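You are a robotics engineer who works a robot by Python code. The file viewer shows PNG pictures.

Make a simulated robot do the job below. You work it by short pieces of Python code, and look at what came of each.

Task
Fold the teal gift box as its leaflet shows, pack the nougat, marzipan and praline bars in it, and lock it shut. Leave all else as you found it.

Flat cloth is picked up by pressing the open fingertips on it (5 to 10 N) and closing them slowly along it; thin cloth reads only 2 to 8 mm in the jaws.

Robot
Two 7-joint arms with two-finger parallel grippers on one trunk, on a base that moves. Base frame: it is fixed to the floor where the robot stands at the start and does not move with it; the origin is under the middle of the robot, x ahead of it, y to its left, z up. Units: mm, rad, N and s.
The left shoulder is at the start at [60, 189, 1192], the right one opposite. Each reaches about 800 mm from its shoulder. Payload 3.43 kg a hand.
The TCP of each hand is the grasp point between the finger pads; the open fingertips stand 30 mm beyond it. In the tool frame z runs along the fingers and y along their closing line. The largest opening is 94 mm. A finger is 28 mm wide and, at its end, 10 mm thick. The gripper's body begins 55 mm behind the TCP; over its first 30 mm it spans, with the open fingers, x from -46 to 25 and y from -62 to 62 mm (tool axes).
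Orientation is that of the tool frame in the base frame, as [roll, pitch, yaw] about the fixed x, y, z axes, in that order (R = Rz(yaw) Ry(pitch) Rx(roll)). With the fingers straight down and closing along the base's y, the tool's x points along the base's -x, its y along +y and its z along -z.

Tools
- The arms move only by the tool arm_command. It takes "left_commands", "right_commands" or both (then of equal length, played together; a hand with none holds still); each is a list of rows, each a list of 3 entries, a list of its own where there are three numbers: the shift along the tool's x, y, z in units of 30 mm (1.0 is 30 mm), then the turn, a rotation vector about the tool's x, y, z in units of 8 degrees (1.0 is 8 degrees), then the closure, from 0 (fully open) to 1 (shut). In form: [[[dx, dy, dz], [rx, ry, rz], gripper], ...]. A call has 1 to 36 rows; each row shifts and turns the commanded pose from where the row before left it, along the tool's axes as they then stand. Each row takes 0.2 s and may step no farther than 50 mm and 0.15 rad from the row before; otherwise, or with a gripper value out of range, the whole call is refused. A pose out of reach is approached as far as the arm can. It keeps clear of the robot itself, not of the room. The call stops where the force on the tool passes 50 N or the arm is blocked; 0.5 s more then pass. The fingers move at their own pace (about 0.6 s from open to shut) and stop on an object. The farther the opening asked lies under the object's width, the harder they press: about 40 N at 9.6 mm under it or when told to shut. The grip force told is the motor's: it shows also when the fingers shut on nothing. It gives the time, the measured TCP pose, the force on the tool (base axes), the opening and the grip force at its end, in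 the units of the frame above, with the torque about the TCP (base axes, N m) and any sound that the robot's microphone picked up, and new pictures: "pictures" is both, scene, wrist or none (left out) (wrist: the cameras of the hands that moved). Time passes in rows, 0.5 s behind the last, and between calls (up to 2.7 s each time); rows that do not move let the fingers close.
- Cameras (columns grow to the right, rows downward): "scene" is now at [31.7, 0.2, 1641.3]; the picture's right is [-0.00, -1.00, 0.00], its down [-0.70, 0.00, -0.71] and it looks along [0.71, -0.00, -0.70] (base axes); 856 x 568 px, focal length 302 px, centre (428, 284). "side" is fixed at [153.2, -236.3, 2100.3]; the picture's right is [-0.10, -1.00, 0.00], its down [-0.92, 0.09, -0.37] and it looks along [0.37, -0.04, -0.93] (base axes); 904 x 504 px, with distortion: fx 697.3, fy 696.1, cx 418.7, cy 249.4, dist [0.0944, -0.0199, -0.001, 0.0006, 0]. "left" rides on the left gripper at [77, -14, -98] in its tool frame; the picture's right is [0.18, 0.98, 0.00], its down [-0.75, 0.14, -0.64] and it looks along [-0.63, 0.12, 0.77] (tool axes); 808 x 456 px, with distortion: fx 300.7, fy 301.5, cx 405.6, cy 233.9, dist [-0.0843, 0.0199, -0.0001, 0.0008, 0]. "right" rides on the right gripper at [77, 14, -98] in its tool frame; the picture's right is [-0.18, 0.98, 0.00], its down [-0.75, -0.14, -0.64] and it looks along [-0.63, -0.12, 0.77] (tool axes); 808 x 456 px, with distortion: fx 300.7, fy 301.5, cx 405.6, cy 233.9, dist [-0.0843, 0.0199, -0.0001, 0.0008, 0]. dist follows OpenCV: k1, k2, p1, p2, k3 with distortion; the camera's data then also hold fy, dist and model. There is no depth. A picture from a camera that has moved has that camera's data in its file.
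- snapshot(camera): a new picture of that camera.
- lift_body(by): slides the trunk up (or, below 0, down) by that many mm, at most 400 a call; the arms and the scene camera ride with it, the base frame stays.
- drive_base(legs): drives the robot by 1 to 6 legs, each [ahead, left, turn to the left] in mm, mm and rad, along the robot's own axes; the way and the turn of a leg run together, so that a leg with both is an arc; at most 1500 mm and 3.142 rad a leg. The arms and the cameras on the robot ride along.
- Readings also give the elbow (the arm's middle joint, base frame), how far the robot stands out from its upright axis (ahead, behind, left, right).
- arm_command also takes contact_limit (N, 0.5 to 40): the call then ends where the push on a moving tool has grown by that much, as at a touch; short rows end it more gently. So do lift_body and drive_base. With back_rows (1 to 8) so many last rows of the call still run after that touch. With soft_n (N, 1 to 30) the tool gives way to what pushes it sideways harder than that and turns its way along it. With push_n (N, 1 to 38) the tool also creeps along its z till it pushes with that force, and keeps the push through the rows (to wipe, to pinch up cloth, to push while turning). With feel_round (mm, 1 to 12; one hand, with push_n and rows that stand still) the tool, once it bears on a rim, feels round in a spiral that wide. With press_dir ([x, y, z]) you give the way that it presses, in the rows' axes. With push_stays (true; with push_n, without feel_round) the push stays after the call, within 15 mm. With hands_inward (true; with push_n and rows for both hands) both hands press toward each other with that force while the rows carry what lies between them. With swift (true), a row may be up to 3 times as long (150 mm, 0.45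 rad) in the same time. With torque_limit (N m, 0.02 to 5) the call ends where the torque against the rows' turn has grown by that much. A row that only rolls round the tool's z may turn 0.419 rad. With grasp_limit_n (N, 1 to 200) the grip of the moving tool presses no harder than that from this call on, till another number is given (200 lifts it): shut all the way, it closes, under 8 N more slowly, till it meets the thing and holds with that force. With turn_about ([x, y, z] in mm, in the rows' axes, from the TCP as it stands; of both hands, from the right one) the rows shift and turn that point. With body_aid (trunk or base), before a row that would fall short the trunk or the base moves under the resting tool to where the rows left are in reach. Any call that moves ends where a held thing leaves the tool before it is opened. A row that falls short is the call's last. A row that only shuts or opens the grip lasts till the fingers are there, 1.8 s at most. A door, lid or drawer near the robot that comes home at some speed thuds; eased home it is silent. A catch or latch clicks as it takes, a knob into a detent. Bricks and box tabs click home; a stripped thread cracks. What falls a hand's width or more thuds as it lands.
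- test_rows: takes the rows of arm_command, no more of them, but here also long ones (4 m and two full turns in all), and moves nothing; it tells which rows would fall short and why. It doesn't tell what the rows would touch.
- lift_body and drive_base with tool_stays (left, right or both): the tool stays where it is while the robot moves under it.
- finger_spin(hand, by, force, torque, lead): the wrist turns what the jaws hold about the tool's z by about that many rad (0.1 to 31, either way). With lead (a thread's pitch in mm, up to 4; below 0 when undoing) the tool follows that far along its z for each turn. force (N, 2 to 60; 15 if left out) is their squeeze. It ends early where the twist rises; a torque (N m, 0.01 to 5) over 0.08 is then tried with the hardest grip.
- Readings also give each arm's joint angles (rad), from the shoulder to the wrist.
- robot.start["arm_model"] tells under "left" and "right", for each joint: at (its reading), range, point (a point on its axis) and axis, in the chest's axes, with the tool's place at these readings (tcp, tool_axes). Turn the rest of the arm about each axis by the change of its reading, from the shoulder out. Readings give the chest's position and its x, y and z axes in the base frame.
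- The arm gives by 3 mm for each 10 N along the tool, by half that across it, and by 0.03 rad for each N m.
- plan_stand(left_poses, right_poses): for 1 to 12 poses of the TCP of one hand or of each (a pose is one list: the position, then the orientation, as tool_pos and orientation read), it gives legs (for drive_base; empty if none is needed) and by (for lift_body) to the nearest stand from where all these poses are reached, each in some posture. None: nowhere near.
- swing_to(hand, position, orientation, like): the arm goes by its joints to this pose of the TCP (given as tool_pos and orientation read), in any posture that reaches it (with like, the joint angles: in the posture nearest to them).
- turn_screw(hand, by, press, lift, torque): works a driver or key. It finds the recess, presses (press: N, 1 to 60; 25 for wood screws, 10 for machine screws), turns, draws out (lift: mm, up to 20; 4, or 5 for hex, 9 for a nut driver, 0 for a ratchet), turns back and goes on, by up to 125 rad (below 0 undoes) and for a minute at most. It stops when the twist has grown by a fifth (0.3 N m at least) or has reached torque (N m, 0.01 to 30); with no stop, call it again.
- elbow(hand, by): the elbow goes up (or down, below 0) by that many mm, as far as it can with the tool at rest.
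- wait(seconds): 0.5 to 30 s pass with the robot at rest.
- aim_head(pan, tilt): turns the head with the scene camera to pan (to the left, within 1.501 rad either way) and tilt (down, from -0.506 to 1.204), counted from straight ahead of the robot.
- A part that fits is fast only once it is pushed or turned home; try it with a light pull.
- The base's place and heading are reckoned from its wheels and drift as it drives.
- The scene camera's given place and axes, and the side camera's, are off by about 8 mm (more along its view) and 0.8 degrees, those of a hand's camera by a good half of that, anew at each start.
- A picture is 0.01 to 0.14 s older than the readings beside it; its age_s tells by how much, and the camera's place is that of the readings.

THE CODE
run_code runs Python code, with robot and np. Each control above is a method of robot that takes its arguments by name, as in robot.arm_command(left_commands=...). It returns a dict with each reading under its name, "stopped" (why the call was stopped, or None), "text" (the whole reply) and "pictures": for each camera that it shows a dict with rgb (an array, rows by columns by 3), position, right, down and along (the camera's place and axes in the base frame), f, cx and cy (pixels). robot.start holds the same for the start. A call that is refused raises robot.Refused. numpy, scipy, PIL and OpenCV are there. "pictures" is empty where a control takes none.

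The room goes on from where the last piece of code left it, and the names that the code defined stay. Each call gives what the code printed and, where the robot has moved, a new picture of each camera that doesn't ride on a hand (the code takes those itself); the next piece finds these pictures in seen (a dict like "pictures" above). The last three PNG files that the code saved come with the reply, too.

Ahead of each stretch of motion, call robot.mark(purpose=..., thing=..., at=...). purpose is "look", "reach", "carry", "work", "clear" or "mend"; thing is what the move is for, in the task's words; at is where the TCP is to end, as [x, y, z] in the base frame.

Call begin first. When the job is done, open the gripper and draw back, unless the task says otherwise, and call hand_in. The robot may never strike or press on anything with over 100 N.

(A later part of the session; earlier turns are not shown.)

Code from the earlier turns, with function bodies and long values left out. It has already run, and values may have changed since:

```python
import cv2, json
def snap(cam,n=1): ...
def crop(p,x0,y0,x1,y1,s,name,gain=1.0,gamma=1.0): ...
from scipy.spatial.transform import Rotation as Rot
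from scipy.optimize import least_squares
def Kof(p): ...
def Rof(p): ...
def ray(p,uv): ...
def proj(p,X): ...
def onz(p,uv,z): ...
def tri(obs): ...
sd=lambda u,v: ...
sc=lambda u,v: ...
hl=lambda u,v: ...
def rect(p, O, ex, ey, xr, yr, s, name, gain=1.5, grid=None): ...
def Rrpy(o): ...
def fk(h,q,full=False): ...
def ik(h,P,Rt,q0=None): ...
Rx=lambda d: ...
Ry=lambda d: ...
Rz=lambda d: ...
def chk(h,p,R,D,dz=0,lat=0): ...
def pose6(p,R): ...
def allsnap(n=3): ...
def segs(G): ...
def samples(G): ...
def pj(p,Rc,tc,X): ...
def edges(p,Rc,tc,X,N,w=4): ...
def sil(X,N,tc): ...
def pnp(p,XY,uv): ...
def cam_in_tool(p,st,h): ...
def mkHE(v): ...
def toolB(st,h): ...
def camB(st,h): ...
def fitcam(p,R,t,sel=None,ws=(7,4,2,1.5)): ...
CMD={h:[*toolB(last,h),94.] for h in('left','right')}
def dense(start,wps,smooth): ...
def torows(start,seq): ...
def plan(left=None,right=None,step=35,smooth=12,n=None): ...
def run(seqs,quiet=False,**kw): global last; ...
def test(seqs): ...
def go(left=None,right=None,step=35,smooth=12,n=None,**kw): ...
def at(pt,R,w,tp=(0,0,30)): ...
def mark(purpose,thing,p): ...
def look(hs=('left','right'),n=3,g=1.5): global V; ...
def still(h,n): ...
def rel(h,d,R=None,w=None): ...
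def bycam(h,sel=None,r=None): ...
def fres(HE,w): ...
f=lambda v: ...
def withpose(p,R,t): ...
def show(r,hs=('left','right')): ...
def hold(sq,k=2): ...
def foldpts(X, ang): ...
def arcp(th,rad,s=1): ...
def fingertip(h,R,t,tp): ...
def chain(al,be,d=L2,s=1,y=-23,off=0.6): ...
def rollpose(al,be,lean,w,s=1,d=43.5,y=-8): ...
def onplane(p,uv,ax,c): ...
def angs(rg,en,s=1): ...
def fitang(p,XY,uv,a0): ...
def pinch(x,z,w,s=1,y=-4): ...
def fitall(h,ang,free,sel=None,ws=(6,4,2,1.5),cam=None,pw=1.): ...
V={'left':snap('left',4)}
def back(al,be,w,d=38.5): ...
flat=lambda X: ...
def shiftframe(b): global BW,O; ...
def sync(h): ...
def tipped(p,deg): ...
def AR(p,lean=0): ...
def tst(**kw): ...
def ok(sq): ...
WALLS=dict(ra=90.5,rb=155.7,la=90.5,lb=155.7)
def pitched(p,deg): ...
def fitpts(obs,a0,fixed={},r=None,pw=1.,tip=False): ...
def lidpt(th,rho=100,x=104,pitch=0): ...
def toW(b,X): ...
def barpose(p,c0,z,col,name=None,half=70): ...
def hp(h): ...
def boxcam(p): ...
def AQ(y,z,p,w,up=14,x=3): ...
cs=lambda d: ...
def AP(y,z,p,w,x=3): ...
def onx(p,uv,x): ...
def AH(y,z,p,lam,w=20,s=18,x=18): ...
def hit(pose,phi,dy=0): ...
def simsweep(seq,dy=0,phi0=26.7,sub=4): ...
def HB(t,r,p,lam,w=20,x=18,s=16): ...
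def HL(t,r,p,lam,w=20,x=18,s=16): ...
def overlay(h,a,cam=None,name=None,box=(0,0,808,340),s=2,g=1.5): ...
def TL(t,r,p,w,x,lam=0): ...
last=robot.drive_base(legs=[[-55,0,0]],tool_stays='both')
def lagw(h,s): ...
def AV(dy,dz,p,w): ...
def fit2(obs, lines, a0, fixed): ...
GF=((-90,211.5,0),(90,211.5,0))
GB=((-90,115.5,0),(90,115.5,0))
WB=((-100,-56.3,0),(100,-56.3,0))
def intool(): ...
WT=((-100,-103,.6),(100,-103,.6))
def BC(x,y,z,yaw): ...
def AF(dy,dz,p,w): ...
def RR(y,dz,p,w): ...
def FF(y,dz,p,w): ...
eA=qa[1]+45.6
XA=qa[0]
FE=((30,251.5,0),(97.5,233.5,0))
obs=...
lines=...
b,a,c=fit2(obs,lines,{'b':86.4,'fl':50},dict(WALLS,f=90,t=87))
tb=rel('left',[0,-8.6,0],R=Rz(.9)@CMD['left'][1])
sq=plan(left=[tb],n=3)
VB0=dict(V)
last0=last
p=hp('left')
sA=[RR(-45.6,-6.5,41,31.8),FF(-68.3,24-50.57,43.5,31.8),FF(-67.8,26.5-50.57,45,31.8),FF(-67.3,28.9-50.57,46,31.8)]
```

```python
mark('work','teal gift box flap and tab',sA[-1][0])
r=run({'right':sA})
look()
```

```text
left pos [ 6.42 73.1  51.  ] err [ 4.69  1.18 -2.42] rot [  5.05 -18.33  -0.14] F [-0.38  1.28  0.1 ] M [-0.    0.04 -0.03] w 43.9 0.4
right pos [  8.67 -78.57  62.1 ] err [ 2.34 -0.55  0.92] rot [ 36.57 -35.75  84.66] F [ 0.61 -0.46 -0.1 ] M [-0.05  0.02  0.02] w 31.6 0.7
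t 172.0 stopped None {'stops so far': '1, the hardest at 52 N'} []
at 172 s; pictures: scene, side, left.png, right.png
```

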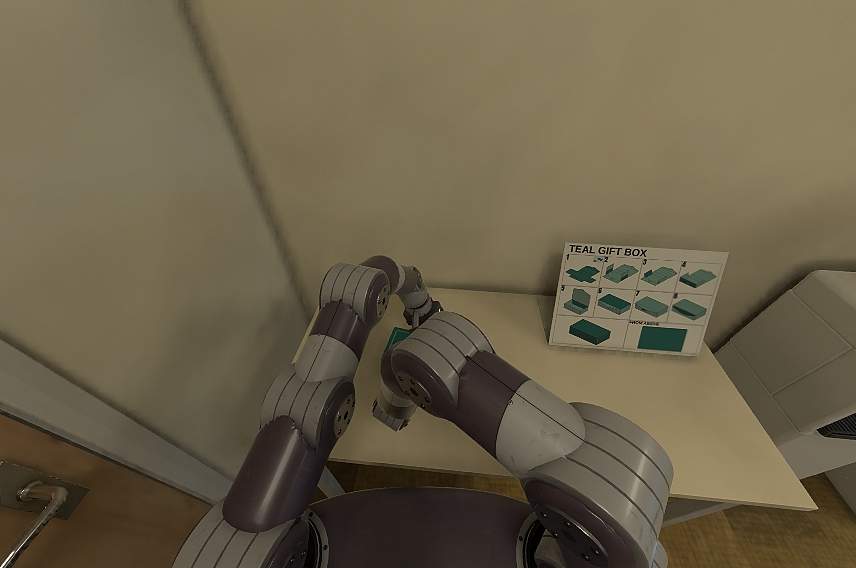

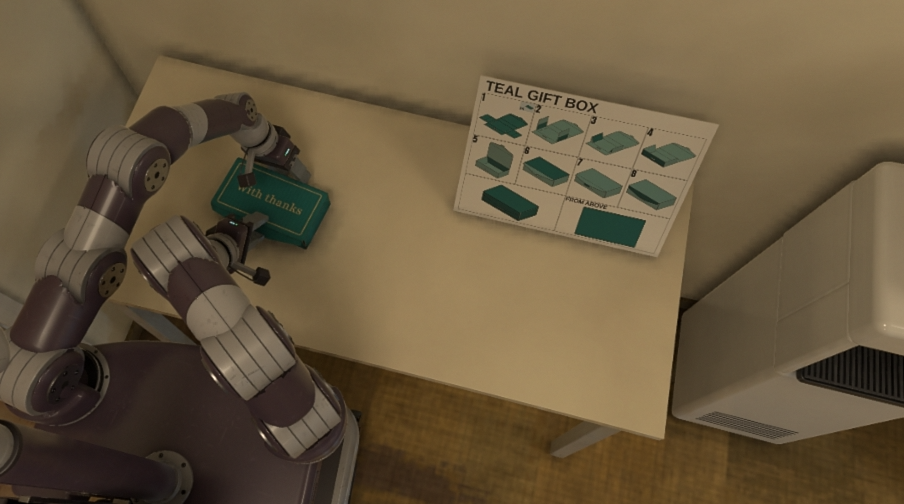

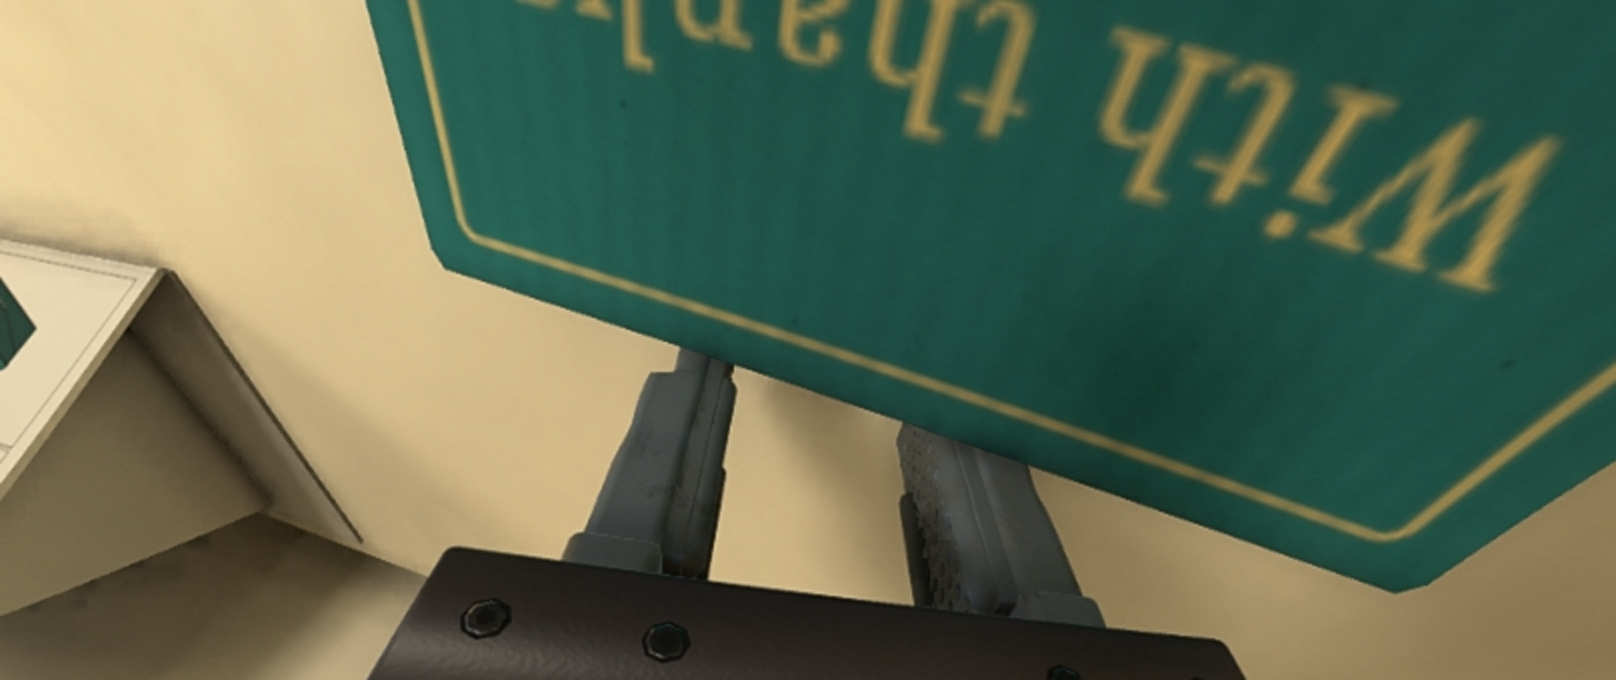

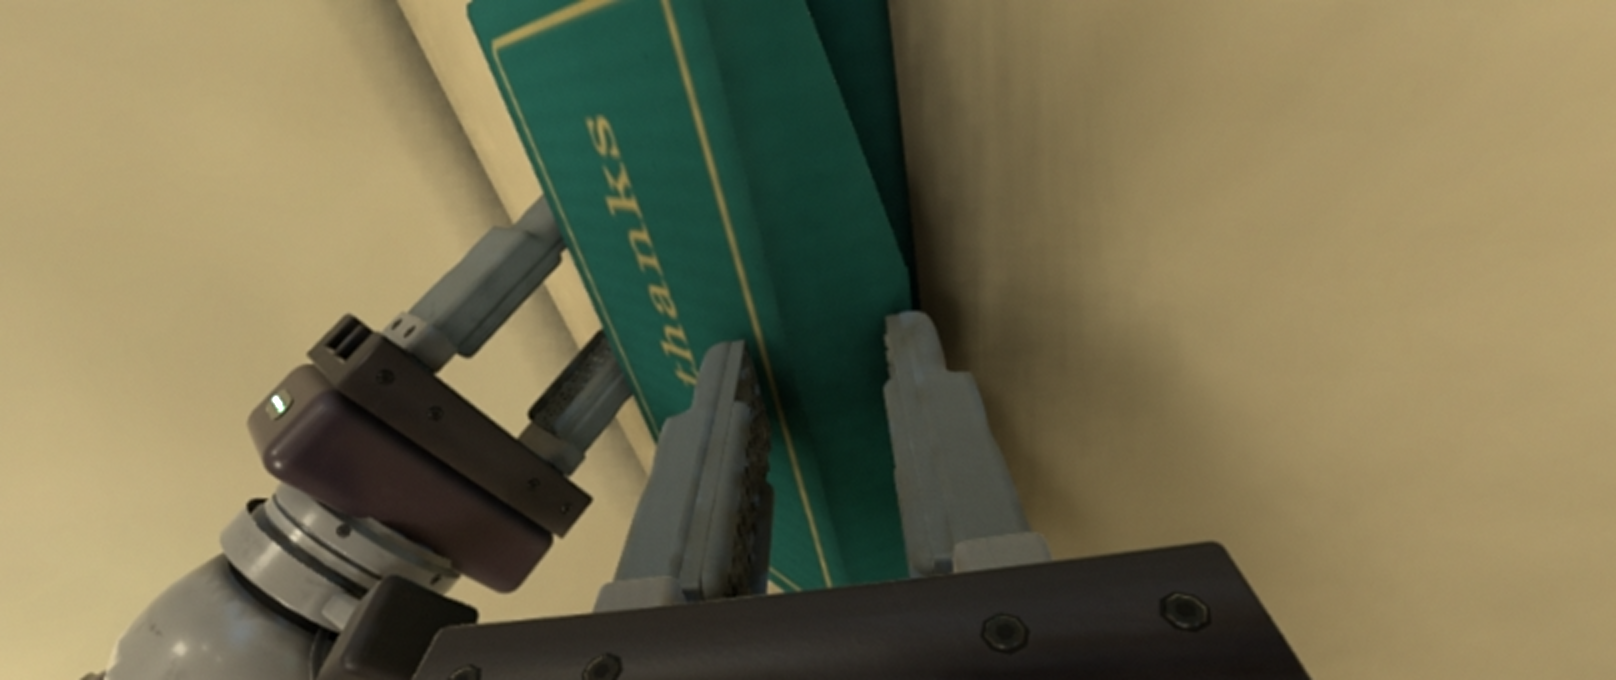

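```python
crop(V['right'],200,0,520,180,5,'r1.png',1.8)
crop(V['right'],400,100,500,200,10,'r2.png',3.0,0.8)
print(type(VB0), list(VB0.keys())[:5])
A0=(VB0['left'] if 'left' in VB0 else VB0)['rgb'];A1=V['left']['rgb']
g0=cv2.cvtColor(A0,cv2.COLOR_RGB2GRAY);g1=cv2.cvtColor(A1,cv2.COLOR_RGB2GRAY)
pts=np.array([hl(470,235),hl(1388,540),hl(635,62),hl(920,128),hl(1005,128),hl(1277,228),hl(1480,280),hl(1540,150),hl(1130,45),hl(1360,100),hl(1145,195)],np.float32)
p1,st,err=cv2.calcOpticalFlowPyrLK(g0,g1,pts,None,winSize=(15,15),maxLevel=2)
print(np.c_[pts,p1-pts].round(2))
import inspect
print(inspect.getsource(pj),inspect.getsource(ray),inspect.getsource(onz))
```

```text
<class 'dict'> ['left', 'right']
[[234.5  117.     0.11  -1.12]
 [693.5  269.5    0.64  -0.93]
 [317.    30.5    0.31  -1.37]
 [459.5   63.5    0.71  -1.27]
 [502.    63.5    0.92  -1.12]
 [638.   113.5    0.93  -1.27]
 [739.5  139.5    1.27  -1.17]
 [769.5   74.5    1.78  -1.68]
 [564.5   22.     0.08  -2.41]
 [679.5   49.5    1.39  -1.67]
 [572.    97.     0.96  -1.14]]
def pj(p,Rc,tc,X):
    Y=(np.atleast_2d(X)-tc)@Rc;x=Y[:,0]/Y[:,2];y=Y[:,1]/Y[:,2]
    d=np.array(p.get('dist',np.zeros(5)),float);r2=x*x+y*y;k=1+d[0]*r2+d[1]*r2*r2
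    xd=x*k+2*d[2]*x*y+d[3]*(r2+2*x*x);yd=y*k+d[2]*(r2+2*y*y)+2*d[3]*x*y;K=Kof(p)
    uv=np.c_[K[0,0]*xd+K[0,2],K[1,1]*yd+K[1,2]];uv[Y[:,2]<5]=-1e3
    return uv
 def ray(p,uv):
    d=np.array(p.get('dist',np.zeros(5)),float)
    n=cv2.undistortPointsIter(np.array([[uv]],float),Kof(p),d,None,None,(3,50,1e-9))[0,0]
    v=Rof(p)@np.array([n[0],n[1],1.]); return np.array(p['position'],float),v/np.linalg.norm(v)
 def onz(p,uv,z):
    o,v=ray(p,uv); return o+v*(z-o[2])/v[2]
at 172 s; pictures: r1.png, r2.png
```

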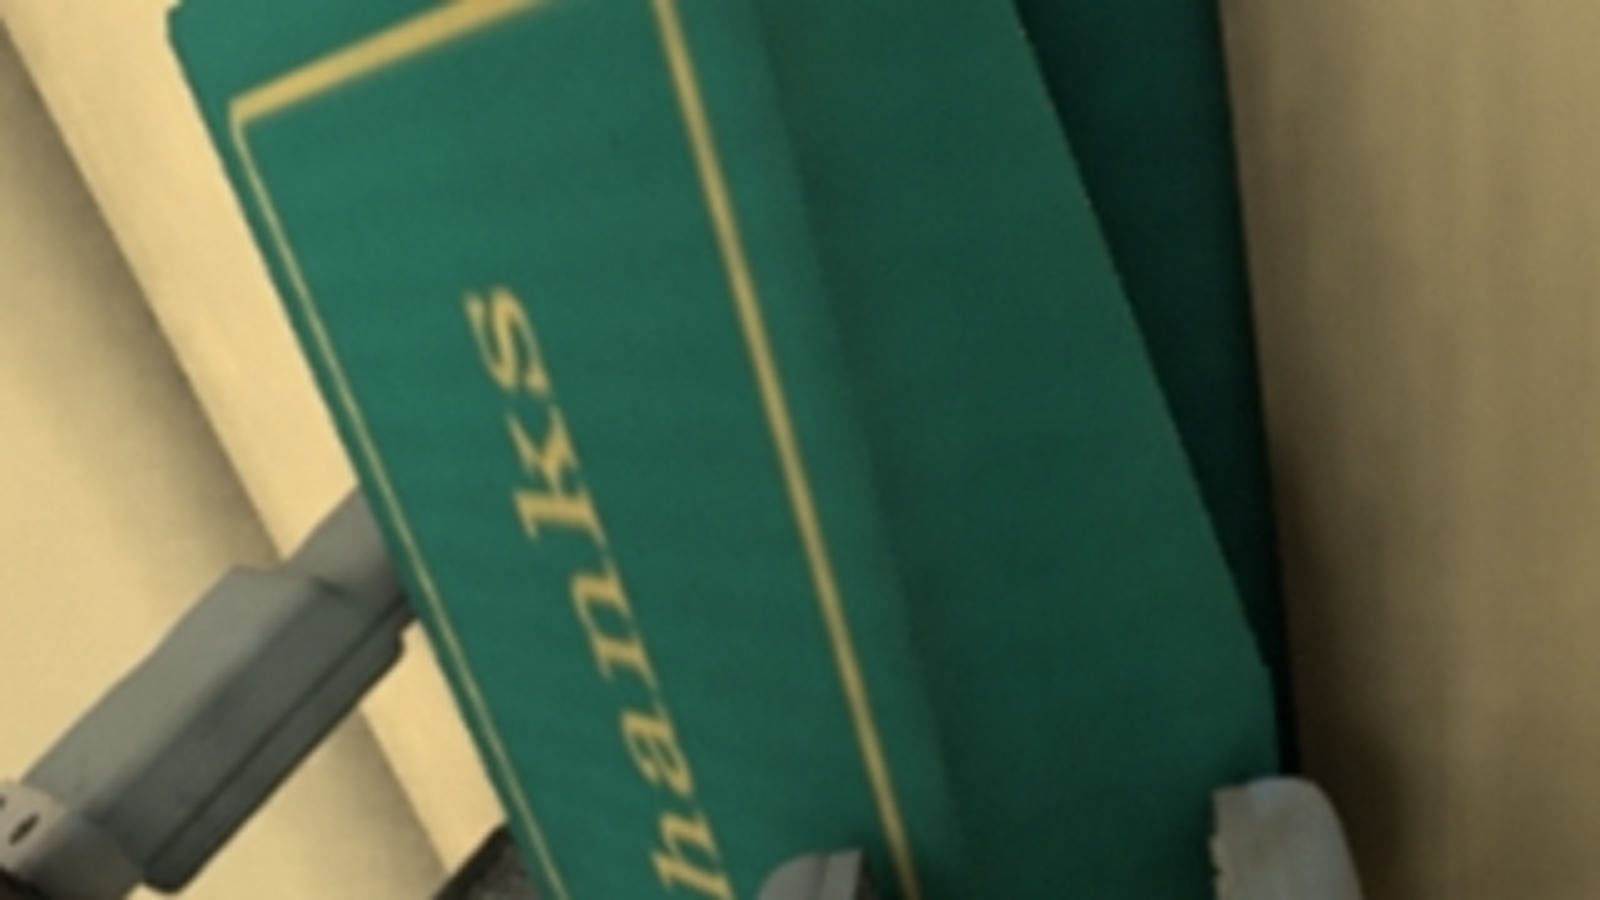

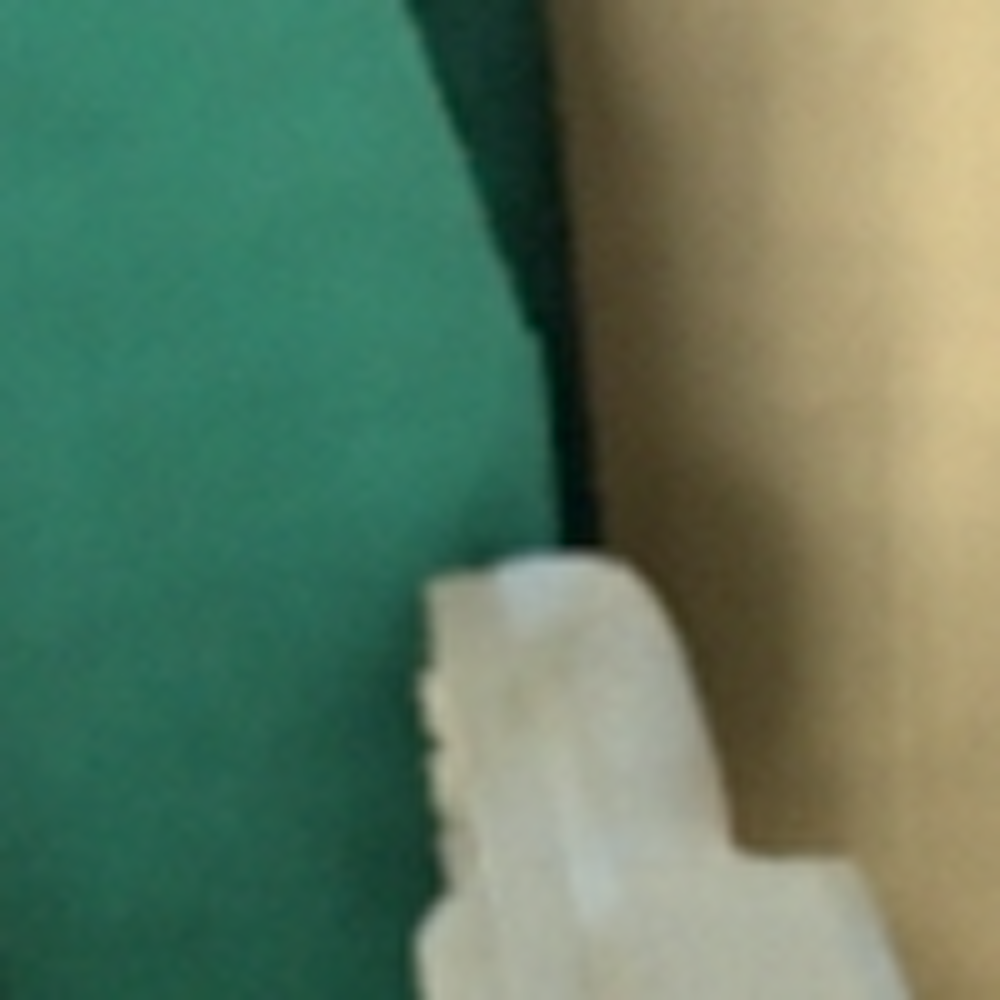

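```python
c5=lambda u,v:(2*(200+(u+.5)/5),2*((v+.5)/5))
obs={'right':[((92,115.5,0),c5(237,113)),((30,251.5,0),(907.6,265))],'left':[((92,115.5,0),(469,233)),((-92,115.5,0),(1390,540))]}
lines={'right':[GF+(c5(662,5),),GF+(c5(909,890),),GB+(c5(560,890),),GB+(c5(392,530),),WB+(c5(1220,5),),WB+(c5(1298,770),),FE+(c5(1014,3),)]}
b_,a_,c_=fit2(obs,lines,dict(b=88,l=91,fl=60),dict(WALLS,f=90,t=87))
overlay('right',a_,c_['right'],box=(200,0,520,180),s=5,g=1.8)
# lid tilt from flow in the left camera
R,t=c_['left'];P=withpose(V['left'],R,t)
gp=cv2.goodFeaturesToTrack(g0[:280],200,.02,6,mask=((A0[:280,:,1].astype(int)-A0[:280,:,0])>-100).astype(np.uint8))[:,0]
X=np.array([onz(P,u,50) for u in gp]);k=(abs(X[:,0])<96)&(X[:,1]<50)&(gp[:,1]>8)
gp=gp[k];X=X[k];p1,st,err=cv2.calcOpticalFlowPyrLK(g0,g1,gp,None,winSize=(15,15),maxLevel=2)
def ff(v):
    Y=(X-[0,57,50])@Rot.from_rotvec(np.radians(v[:3])).as_matrix().T+[0,57,50]+v[3:]
    return (pj(P,R,t,Y)-p1).ravel()
s=least_squares(ff,np.zeros(6),loss='soft_l1',f_scale=.2);print(len(X),s.x,np.std(s.fun))
Ra,ta=camB(last0,'left');Rb_,tb_=camB(last,'left');print(np.degrees(Rot.from_matrix(Rb_@Ra.T).as_rotvec()),tb_-ta)
```

```text
box [ 1.77 -0.06  1.23] {'b': 89.2, 'l': 90.8, 'fl': 61.1} res [-1.7  0.1  0.3  0.3 -1.  -0.7  0.1 -2.   0.1 -0.4  1.8 -0.1  0.2 -0.1 -0.3]
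rear pad [  5.77 -46.43  51.78] front pad [  5.36 -68.27  28.95] B corner [26.01 89.21 26.86]
L,F,T,tip,walltop [[56.7, 50.1], [-57.8, 49.9], [-72.8, 22.8], [-62.0, 16.1], [-56.0, 47.6]]
33 [-0.12  0.02 -0.02 -0.05 -0.35 -0.23] 0.1714016604022741
[-0.29 -0.    0.63] [ 1.52 -1.69  0.44]
at 172 s; pictures: right_ov.png
```

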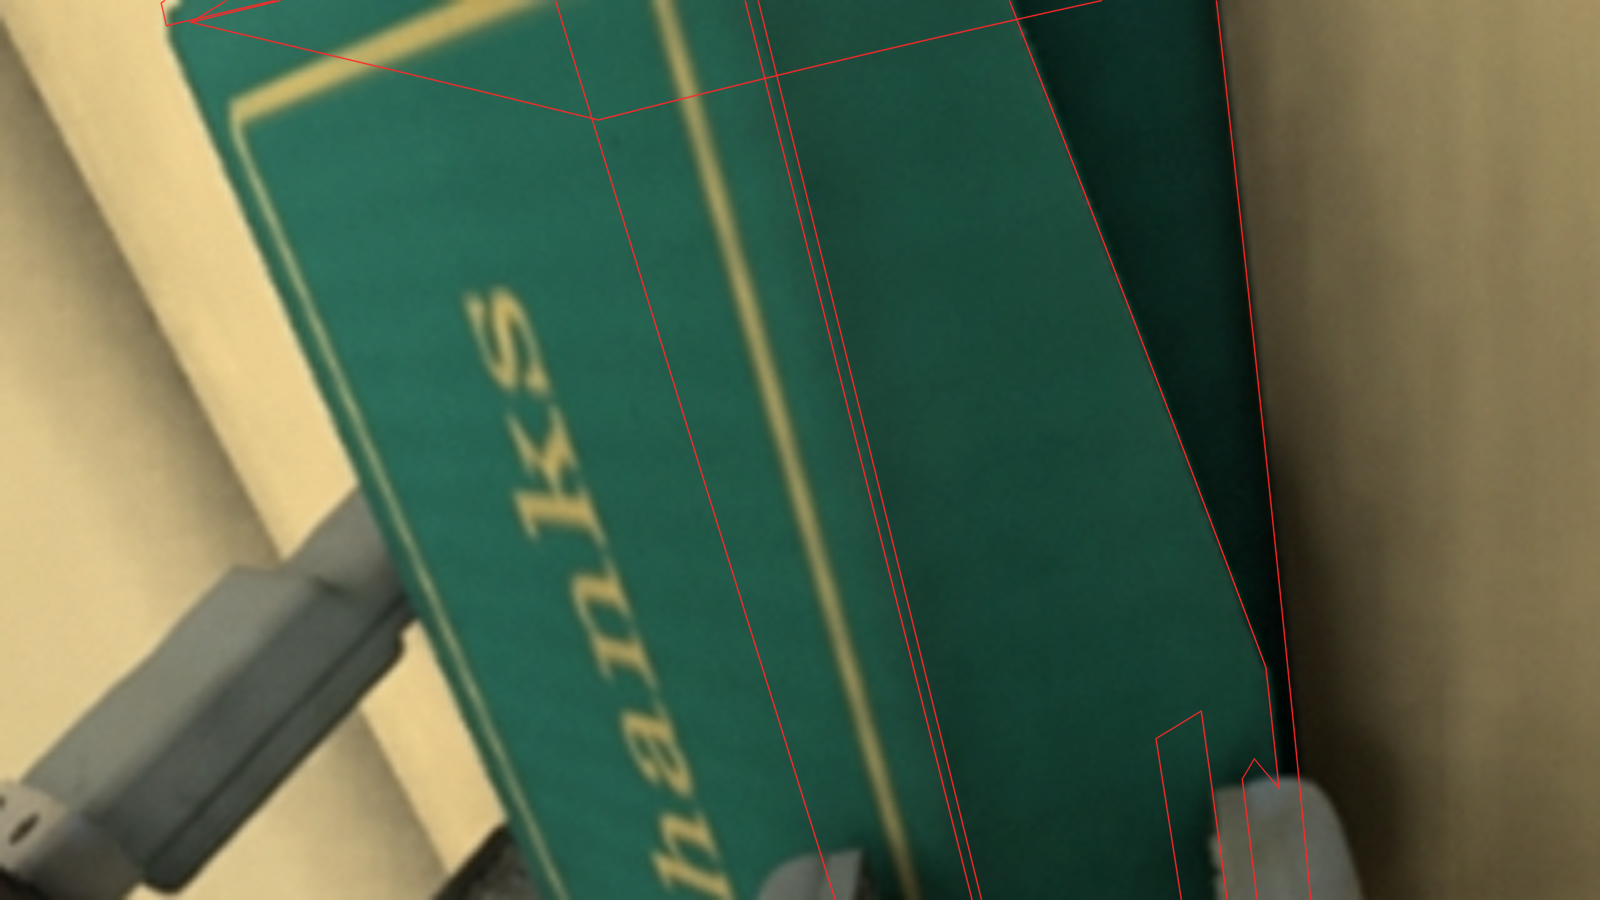

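```python
VB1=V;last1=last
s1=[FF(-66.0,29.1-50.57,46,31.8),FF(-64.8,29.3-50.57,46,31.8)]
s1+= [s1[-1]]*2
mark('work','teal gift box flap and tab',s1[-1][0])
r=run({'right':s1})
look()
def lidflow(Vold,lastold):
    A0=Vold['left']['rgb'];g0=cv2.cvtColor(A0,cv2.COLOR_RGB2GRAY);g1=cv2.cvtColor(V['left']['rgb'],cv2.COLOR_RGB2GRAY)
    R,t=c_['left'];P=withpose(V['left'],R,t)
    gp=cv2.goodFeaturesToTrack(g0[:280],400,.005,5)[:,0]
    X=np.array([onz(P,u,50) for u in gp]);k=(abs(X[:,0])<96)&(X[:,1]<50)&(gp[:,1]>8)
    gp=gp[k];X=X[k];p1,st,err=cv2.calcOpticalFlowPyrLK(g0,g1,gp,None,winSize=(15,15),maxLevel=2)
    def ff(v):
        Y=(X-[0,57,50])@Rot.from_rotvec(np.radians(v[:3])).as_matrix().T+[0,57,50]+v[3:]
        return (pj(P,R,t,Y)-p1).ravel()
    s=least_squares(ff,np.zeros(6),loss='soft_l1',f_scale=.2);print('lid vs cam',len(X),s.x,np.std(s.fun))
    Ra,ta=camB(lastold,'left');Rb_,tb_=camB(last,'left');print('cam',np.degrees(Rot.from_matrix(Rb_@Ra.T).as_rotvec()),tb_-ta)
lidflow(VB1,last1)
crop(V['right'],200,0,520,180,5,'r1.png',1.8)
crop(V['right'],400,100,500,200,10,'r2.png',3.0,0.8)
```

```text
left pos [ 6.41 73.32 51.1 ] err [ 4.68  1.41 -2.32] rot [  5.2  -18.5   -0.29] F [-0.35  1.58 -0.07] M [-0.    0.01 -0.06] w 43.9 0.1
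right pos [  8.23 -78.02  63.3 ] err [ 1.91 -2.49  1.72] rot [ 36.55 -35.68  84.6 ] F [-0.17 -2.49 -0.19] M [-0.04 -0.    0.03] w 31.7 1.2
t 173.0 stopped None {'stops so far': '1, the hardest at 52 N'} []
lid vs cam 148 [-0.25  0.09  0.24 -0.03  0.17 -0.25] 2.7162453024664295
cam [ 0.17 -0.17 -0.13] [-0.49 -0.02 -0.21]
at 173 s; pictures: scene, side, right.png, r1.png, r2.png
```

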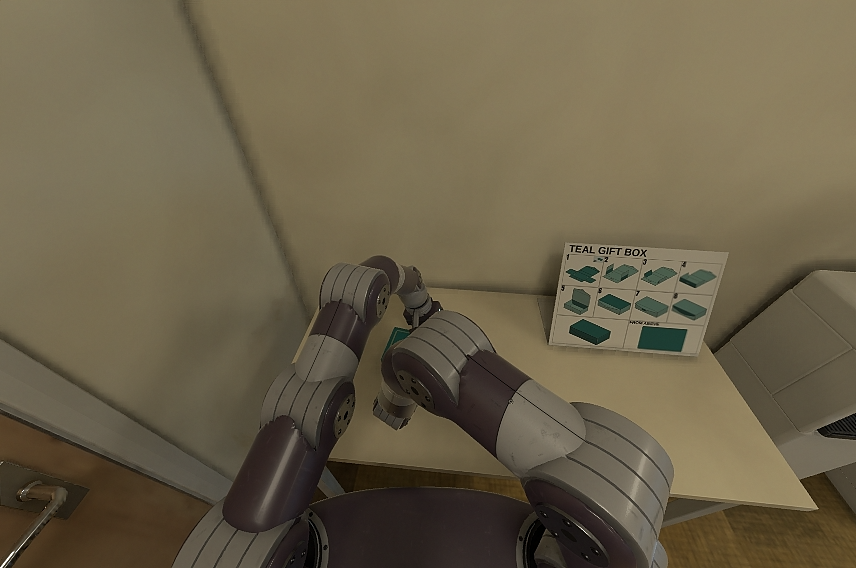

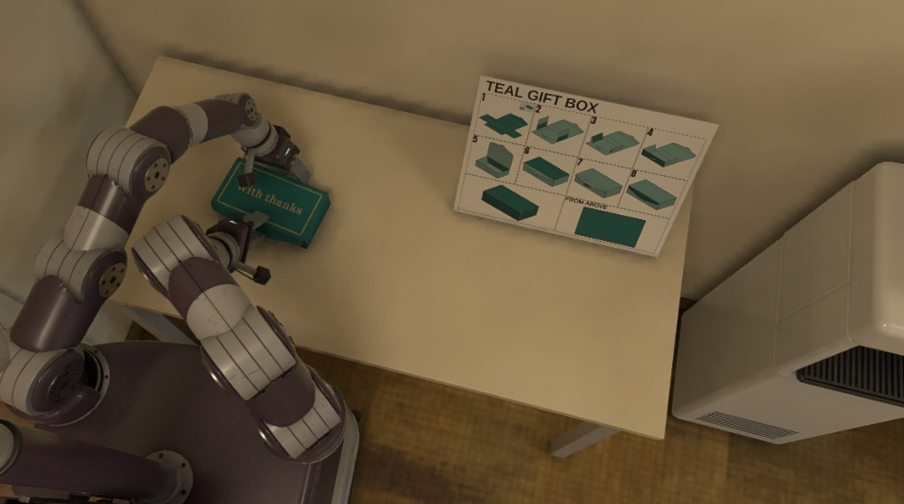

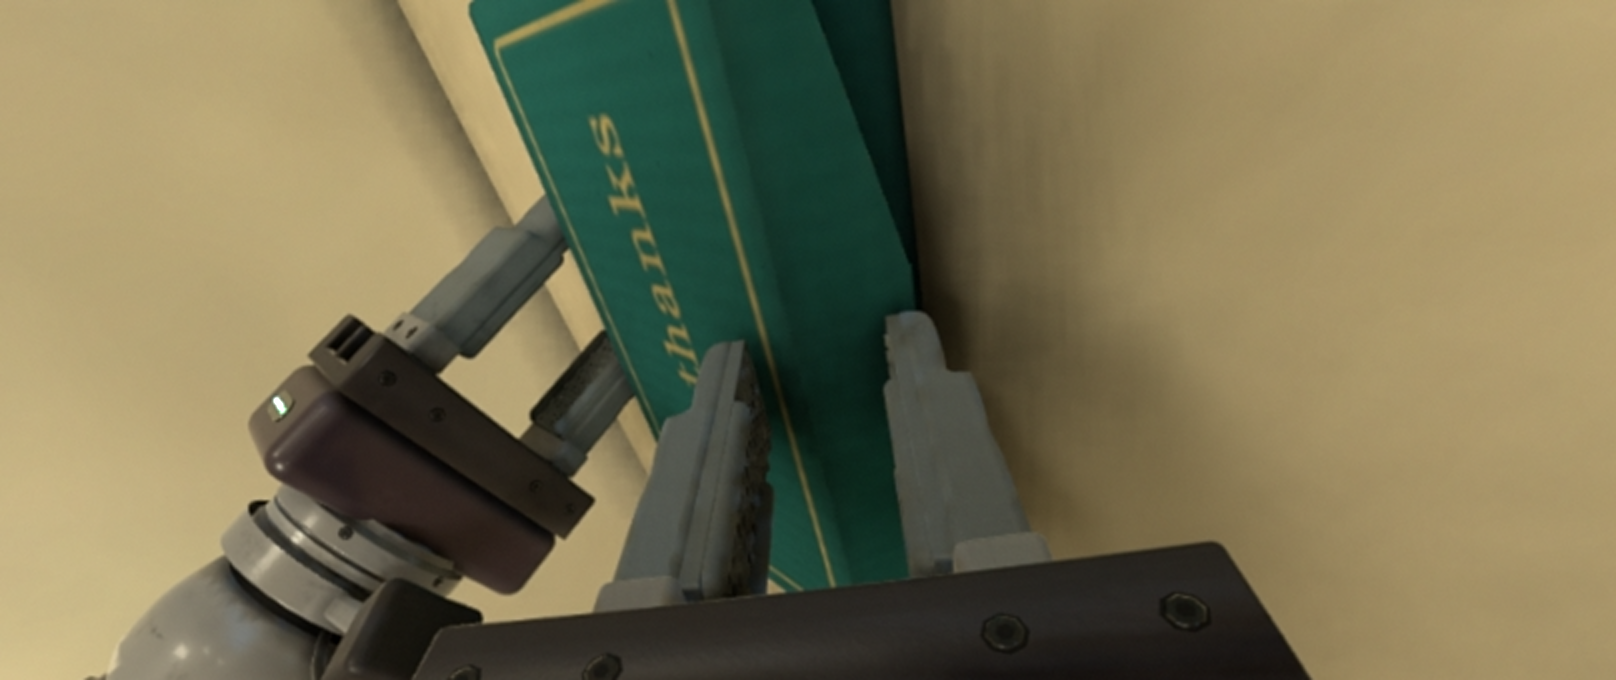

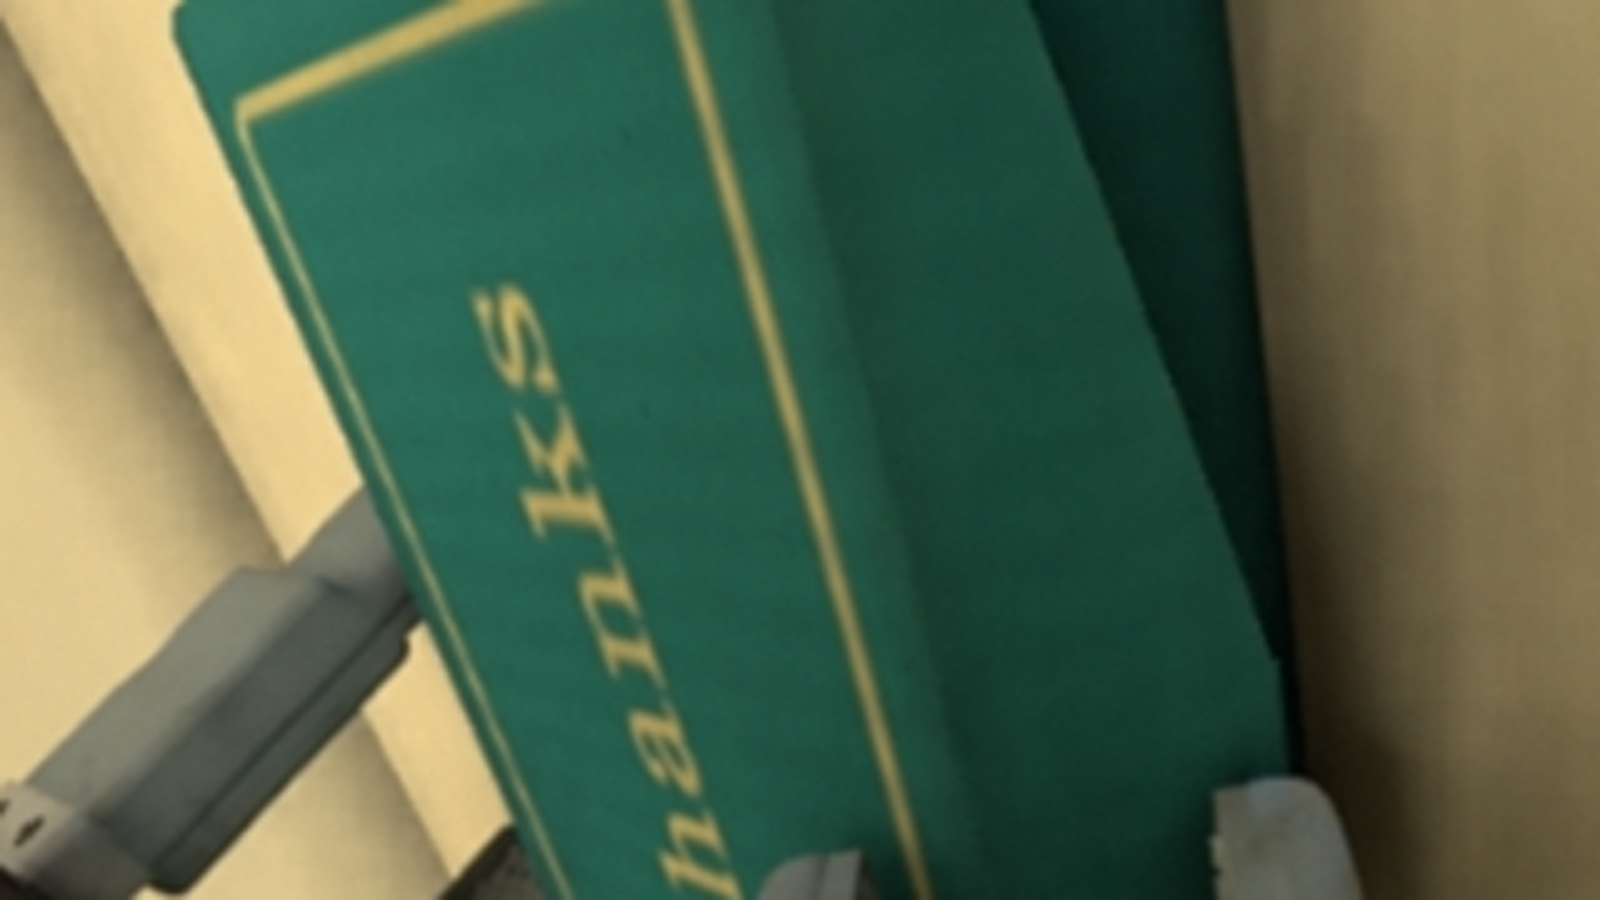

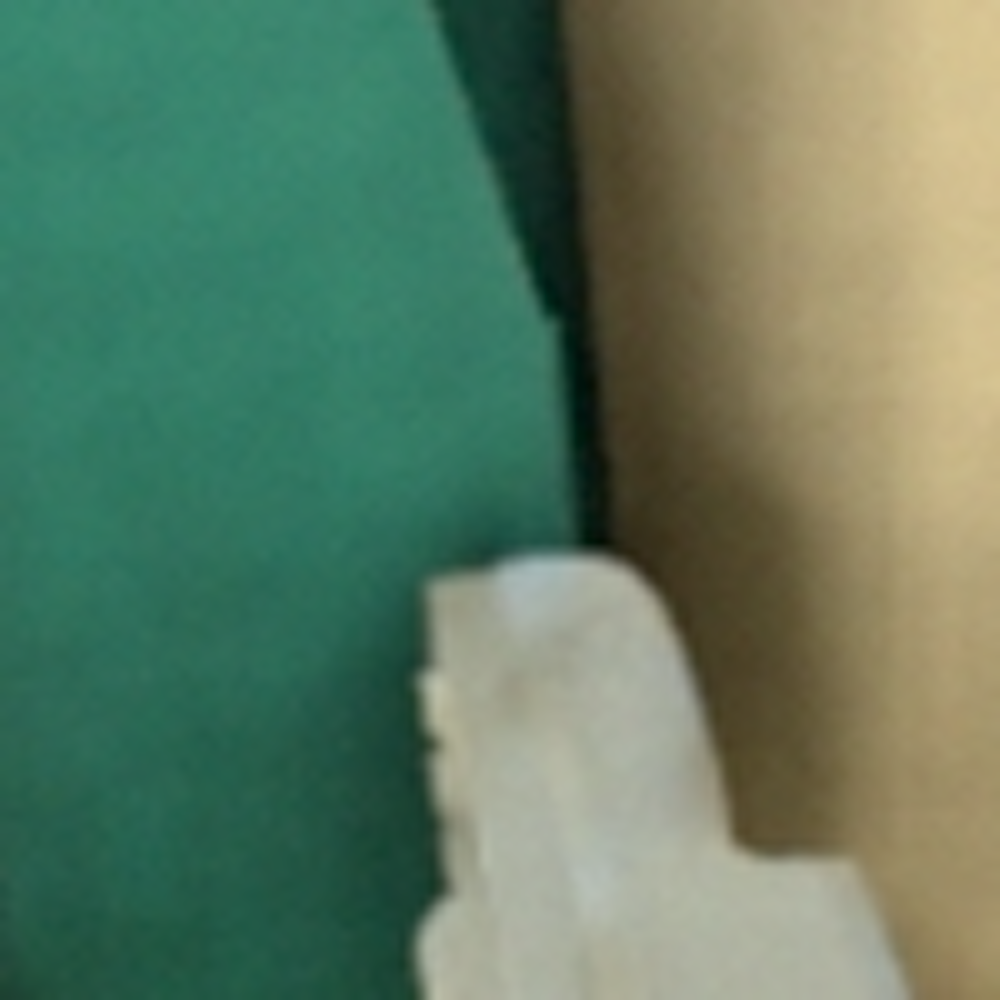

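```python
obs={'right':[((92,115.5,0),c5(243,112)),((30,251.5,0),(911.6,263.6))],'left':[((92,115.5,0),(469,233)),((-92,115.5,0),(1390,540))]}
lines={'right':[GF+(c5(675,5),),GF+(c5(921,890),),GB+(c5(565,890),),GB+(c5(398,530),),WB+(c5(1226,5),),WB+(c5(1304,770),),FE+(c5(1028,3),)]}
b_,a_,c_=fit2(obs,lines,dict(b=89,l=91,fl=60),dict(WALLS,f=90,t=87))
print(last['text'])
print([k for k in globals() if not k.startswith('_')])
```

```text
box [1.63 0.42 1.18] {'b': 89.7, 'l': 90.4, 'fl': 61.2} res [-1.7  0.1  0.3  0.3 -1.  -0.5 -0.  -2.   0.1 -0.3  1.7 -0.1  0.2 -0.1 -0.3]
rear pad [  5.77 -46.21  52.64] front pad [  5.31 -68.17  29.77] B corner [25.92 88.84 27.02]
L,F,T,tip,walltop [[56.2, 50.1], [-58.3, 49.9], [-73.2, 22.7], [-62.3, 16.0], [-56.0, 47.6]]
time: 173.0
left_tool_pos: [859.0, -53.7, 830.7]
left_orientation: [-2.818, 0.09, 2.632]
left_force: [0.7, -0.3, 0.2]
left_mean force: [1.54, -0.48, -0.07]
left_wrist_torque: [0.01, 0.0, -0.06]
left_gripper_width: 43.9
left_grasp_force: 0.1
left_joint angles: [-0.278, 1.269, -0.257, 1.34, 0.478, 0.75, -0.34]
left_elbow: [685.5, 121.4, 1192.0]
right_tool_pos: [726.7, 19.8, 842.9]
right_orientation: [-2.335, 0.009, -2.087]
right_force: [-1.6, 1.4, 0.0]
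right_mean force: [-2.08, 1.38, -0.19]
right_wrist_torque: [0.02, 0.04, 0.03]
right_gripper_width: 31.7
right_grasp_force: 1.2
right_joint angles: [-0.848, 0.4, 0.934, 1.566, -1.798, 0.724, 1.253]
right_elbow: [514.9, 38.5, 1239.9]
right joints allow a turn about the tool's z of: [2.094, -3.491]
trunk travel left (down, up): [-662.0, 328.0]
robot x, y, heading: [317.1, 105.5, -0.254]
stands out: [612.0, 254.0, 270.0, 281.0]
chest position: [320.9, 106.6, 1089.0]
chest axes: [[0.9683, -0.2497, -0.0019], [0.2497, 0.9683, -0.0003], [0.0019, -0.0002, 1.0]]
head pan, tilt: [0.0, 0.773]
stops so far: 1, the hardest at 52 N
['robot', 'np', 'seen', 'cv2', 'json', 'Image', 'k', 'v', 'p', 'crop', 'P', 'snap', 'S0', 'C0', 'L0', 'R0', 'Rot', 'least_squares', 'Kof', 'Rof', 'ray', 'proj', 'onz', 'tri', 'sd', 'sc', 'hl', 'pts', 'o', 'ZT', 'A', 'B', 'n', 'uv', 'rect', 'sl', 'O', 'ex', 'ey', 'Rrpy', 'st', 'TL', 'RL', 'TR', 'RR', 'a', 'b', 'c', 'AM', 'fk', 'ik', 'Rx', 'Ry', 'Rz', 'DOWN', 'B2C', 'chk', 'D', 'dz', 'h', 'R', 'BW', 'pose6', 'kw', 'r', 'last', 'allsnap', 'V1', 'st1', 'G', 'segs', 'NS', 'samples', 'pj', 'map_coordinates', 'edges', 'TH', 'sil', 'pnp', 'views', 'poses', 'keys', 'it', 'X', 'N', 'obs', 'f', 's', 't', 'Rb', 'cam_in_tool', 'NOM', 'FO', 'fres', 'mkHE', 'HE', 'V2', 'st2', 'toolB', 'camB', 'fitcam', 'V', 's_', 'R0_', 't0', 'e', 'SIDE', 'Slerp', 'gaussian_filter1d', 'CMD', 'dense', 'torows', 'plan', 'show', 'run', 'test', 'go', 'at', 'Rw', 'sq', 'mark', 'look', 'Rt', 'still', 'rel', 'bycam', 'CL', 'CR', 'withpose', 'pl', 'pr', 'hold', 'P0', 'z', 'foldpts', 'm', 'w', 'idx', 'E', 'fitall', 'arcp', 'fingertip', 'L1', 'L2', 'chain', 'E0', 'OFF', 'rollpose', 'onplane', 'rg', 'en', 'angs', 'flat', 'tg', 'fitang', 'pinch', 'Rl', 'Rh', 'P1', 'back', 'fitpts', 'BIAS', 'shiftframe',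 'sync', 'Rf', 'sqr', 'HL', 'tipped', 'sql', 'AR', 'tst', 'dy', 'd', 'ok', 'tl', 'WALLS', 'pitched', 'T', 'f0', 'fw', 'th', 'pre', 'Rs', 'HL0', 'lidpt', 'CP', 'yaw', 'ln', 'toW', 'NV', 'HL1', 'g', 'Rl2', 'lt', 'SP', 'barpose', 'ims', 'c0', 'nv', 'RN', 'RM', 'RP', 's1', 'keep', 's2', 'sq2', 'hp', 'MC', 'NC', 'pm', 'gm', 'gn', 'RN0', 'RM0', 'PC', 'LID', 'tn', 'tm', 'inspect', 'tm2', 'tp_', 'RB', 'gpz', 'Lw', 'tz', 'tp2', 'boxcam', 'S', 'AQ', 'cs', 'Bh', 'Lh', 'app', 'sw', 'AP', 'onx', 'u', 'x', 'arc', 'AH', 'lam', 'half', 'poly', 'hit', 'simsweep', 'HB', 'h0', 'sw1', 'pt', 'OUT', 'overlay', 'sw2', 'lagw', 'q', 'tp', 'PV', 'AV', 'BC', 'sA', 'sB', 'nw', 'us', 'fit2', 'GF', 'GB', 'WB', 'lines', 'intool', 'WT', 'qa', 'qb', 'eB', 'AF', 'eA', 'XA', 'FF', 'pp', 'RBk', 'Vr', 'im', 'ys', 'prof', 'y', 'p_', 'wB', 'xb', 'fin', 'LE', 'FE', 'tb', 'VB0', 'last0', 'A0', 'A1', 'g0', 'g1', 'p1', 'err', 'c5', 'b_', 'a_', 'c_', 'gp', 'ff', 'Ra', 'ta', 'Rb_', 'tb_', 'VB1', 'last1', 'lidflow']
at 173 s; pictures: none, as the robot has not moved
```

```python
VB2=V;last2=last
s1=[FF(-63.4,28.8-50.57,44,31.8),FF(-62.6,29.0-50.57,42,31.8),FF(-62.6,30.4-50.57,41,31.8),FF(-62.6,31.8-50.57,40,31.8)]
s1+= [s1[-1]]*2
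mark('work','teal gift box flap and tab',s1[-1][0])
r=run({'right':s1})
look()
def lidflow(Vold,lastold):
    A0=Vold['left']['rgb'];g0=cv2.cvtColor(A0,cv2.COLOR_RGB2GRAY);g1=cv2.cvtColor(V['left']['rgb'],cv2.COLOR_RGB2GRAY)
    R,t=c_['left'];P=withpose(V['left'],R,t)
    gp=cv2.goodFeaturesToTrack(g0[:280],400,.02,5)[:,0]
    X=np.array([onz(P,u,50) for u in gp]);k=(abs(X[:,0])<96)&(X[:,1]<50)&(gp[:,1]>8)
    gp=gp[k];X=X[k];p1,st,err=cv2.calcOpticalFlowPyrLK(g0,g1,gp,None,winSize=(19,19),maxLevel=2)
    def ff(v):
        Y=(X-[0,57,50])@Rot.from_rotvec(np.radians(v[:3])).as_matrix().T+[0,57,50]+v[3:]
        return (pj(P,R,t,Y)-p1).ravel()
    s=least_squares(ff,np.zeros(6),loss='soft_l1',f_scale=.1);print('lid vs cam',len(X),s.x,np.std(s.fun))
    Ra,ta=camB(lastold,'left');Rb_,tb_=camB(last,'left');print('cam',np.degrees(Rot.from_matrix(Rb_@Ra.T).as_rotvec()),tb_-ta)
lidflow(VB1,last1)
crop(V['right'],200,0,520,180,5,'r1.png',1.8)
crop(V['right'],400,100,500,200,10,'r2.png',3.0,0.8)
```

```text
left pos [ 6.53 73.51 51.1 ] err [ 4.8   1.59 -2.32] rot [  5.22 -18.38  -0.17] F [-0.47  2.63 -0.31] M [ 0.01  0.05 -0.07] w 43.7 0.2
right pos [  7.99 -71.13  65.5 ] err [ 1.66 -1.24  0.5 ] rot [ 31.53 -31.1   85.89] F [ 0.24 -2.29 -0.04] M [-0.11 -0.04  0.04] w 31.7 0.6
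t 174.5 stopped None {'stops so far': '1, the hardest at 52 N'} []
lid vs cam 34 [-1.88  0.01  0.36 -0.03  0.21 -0.43] 0.15732962446426743
cam [ 0.17 -0.06 -0.01] [ 0.01  0.13 -0.18]
at 175 s; pictures: scene, side, right.png, r1.png, r2.png
```

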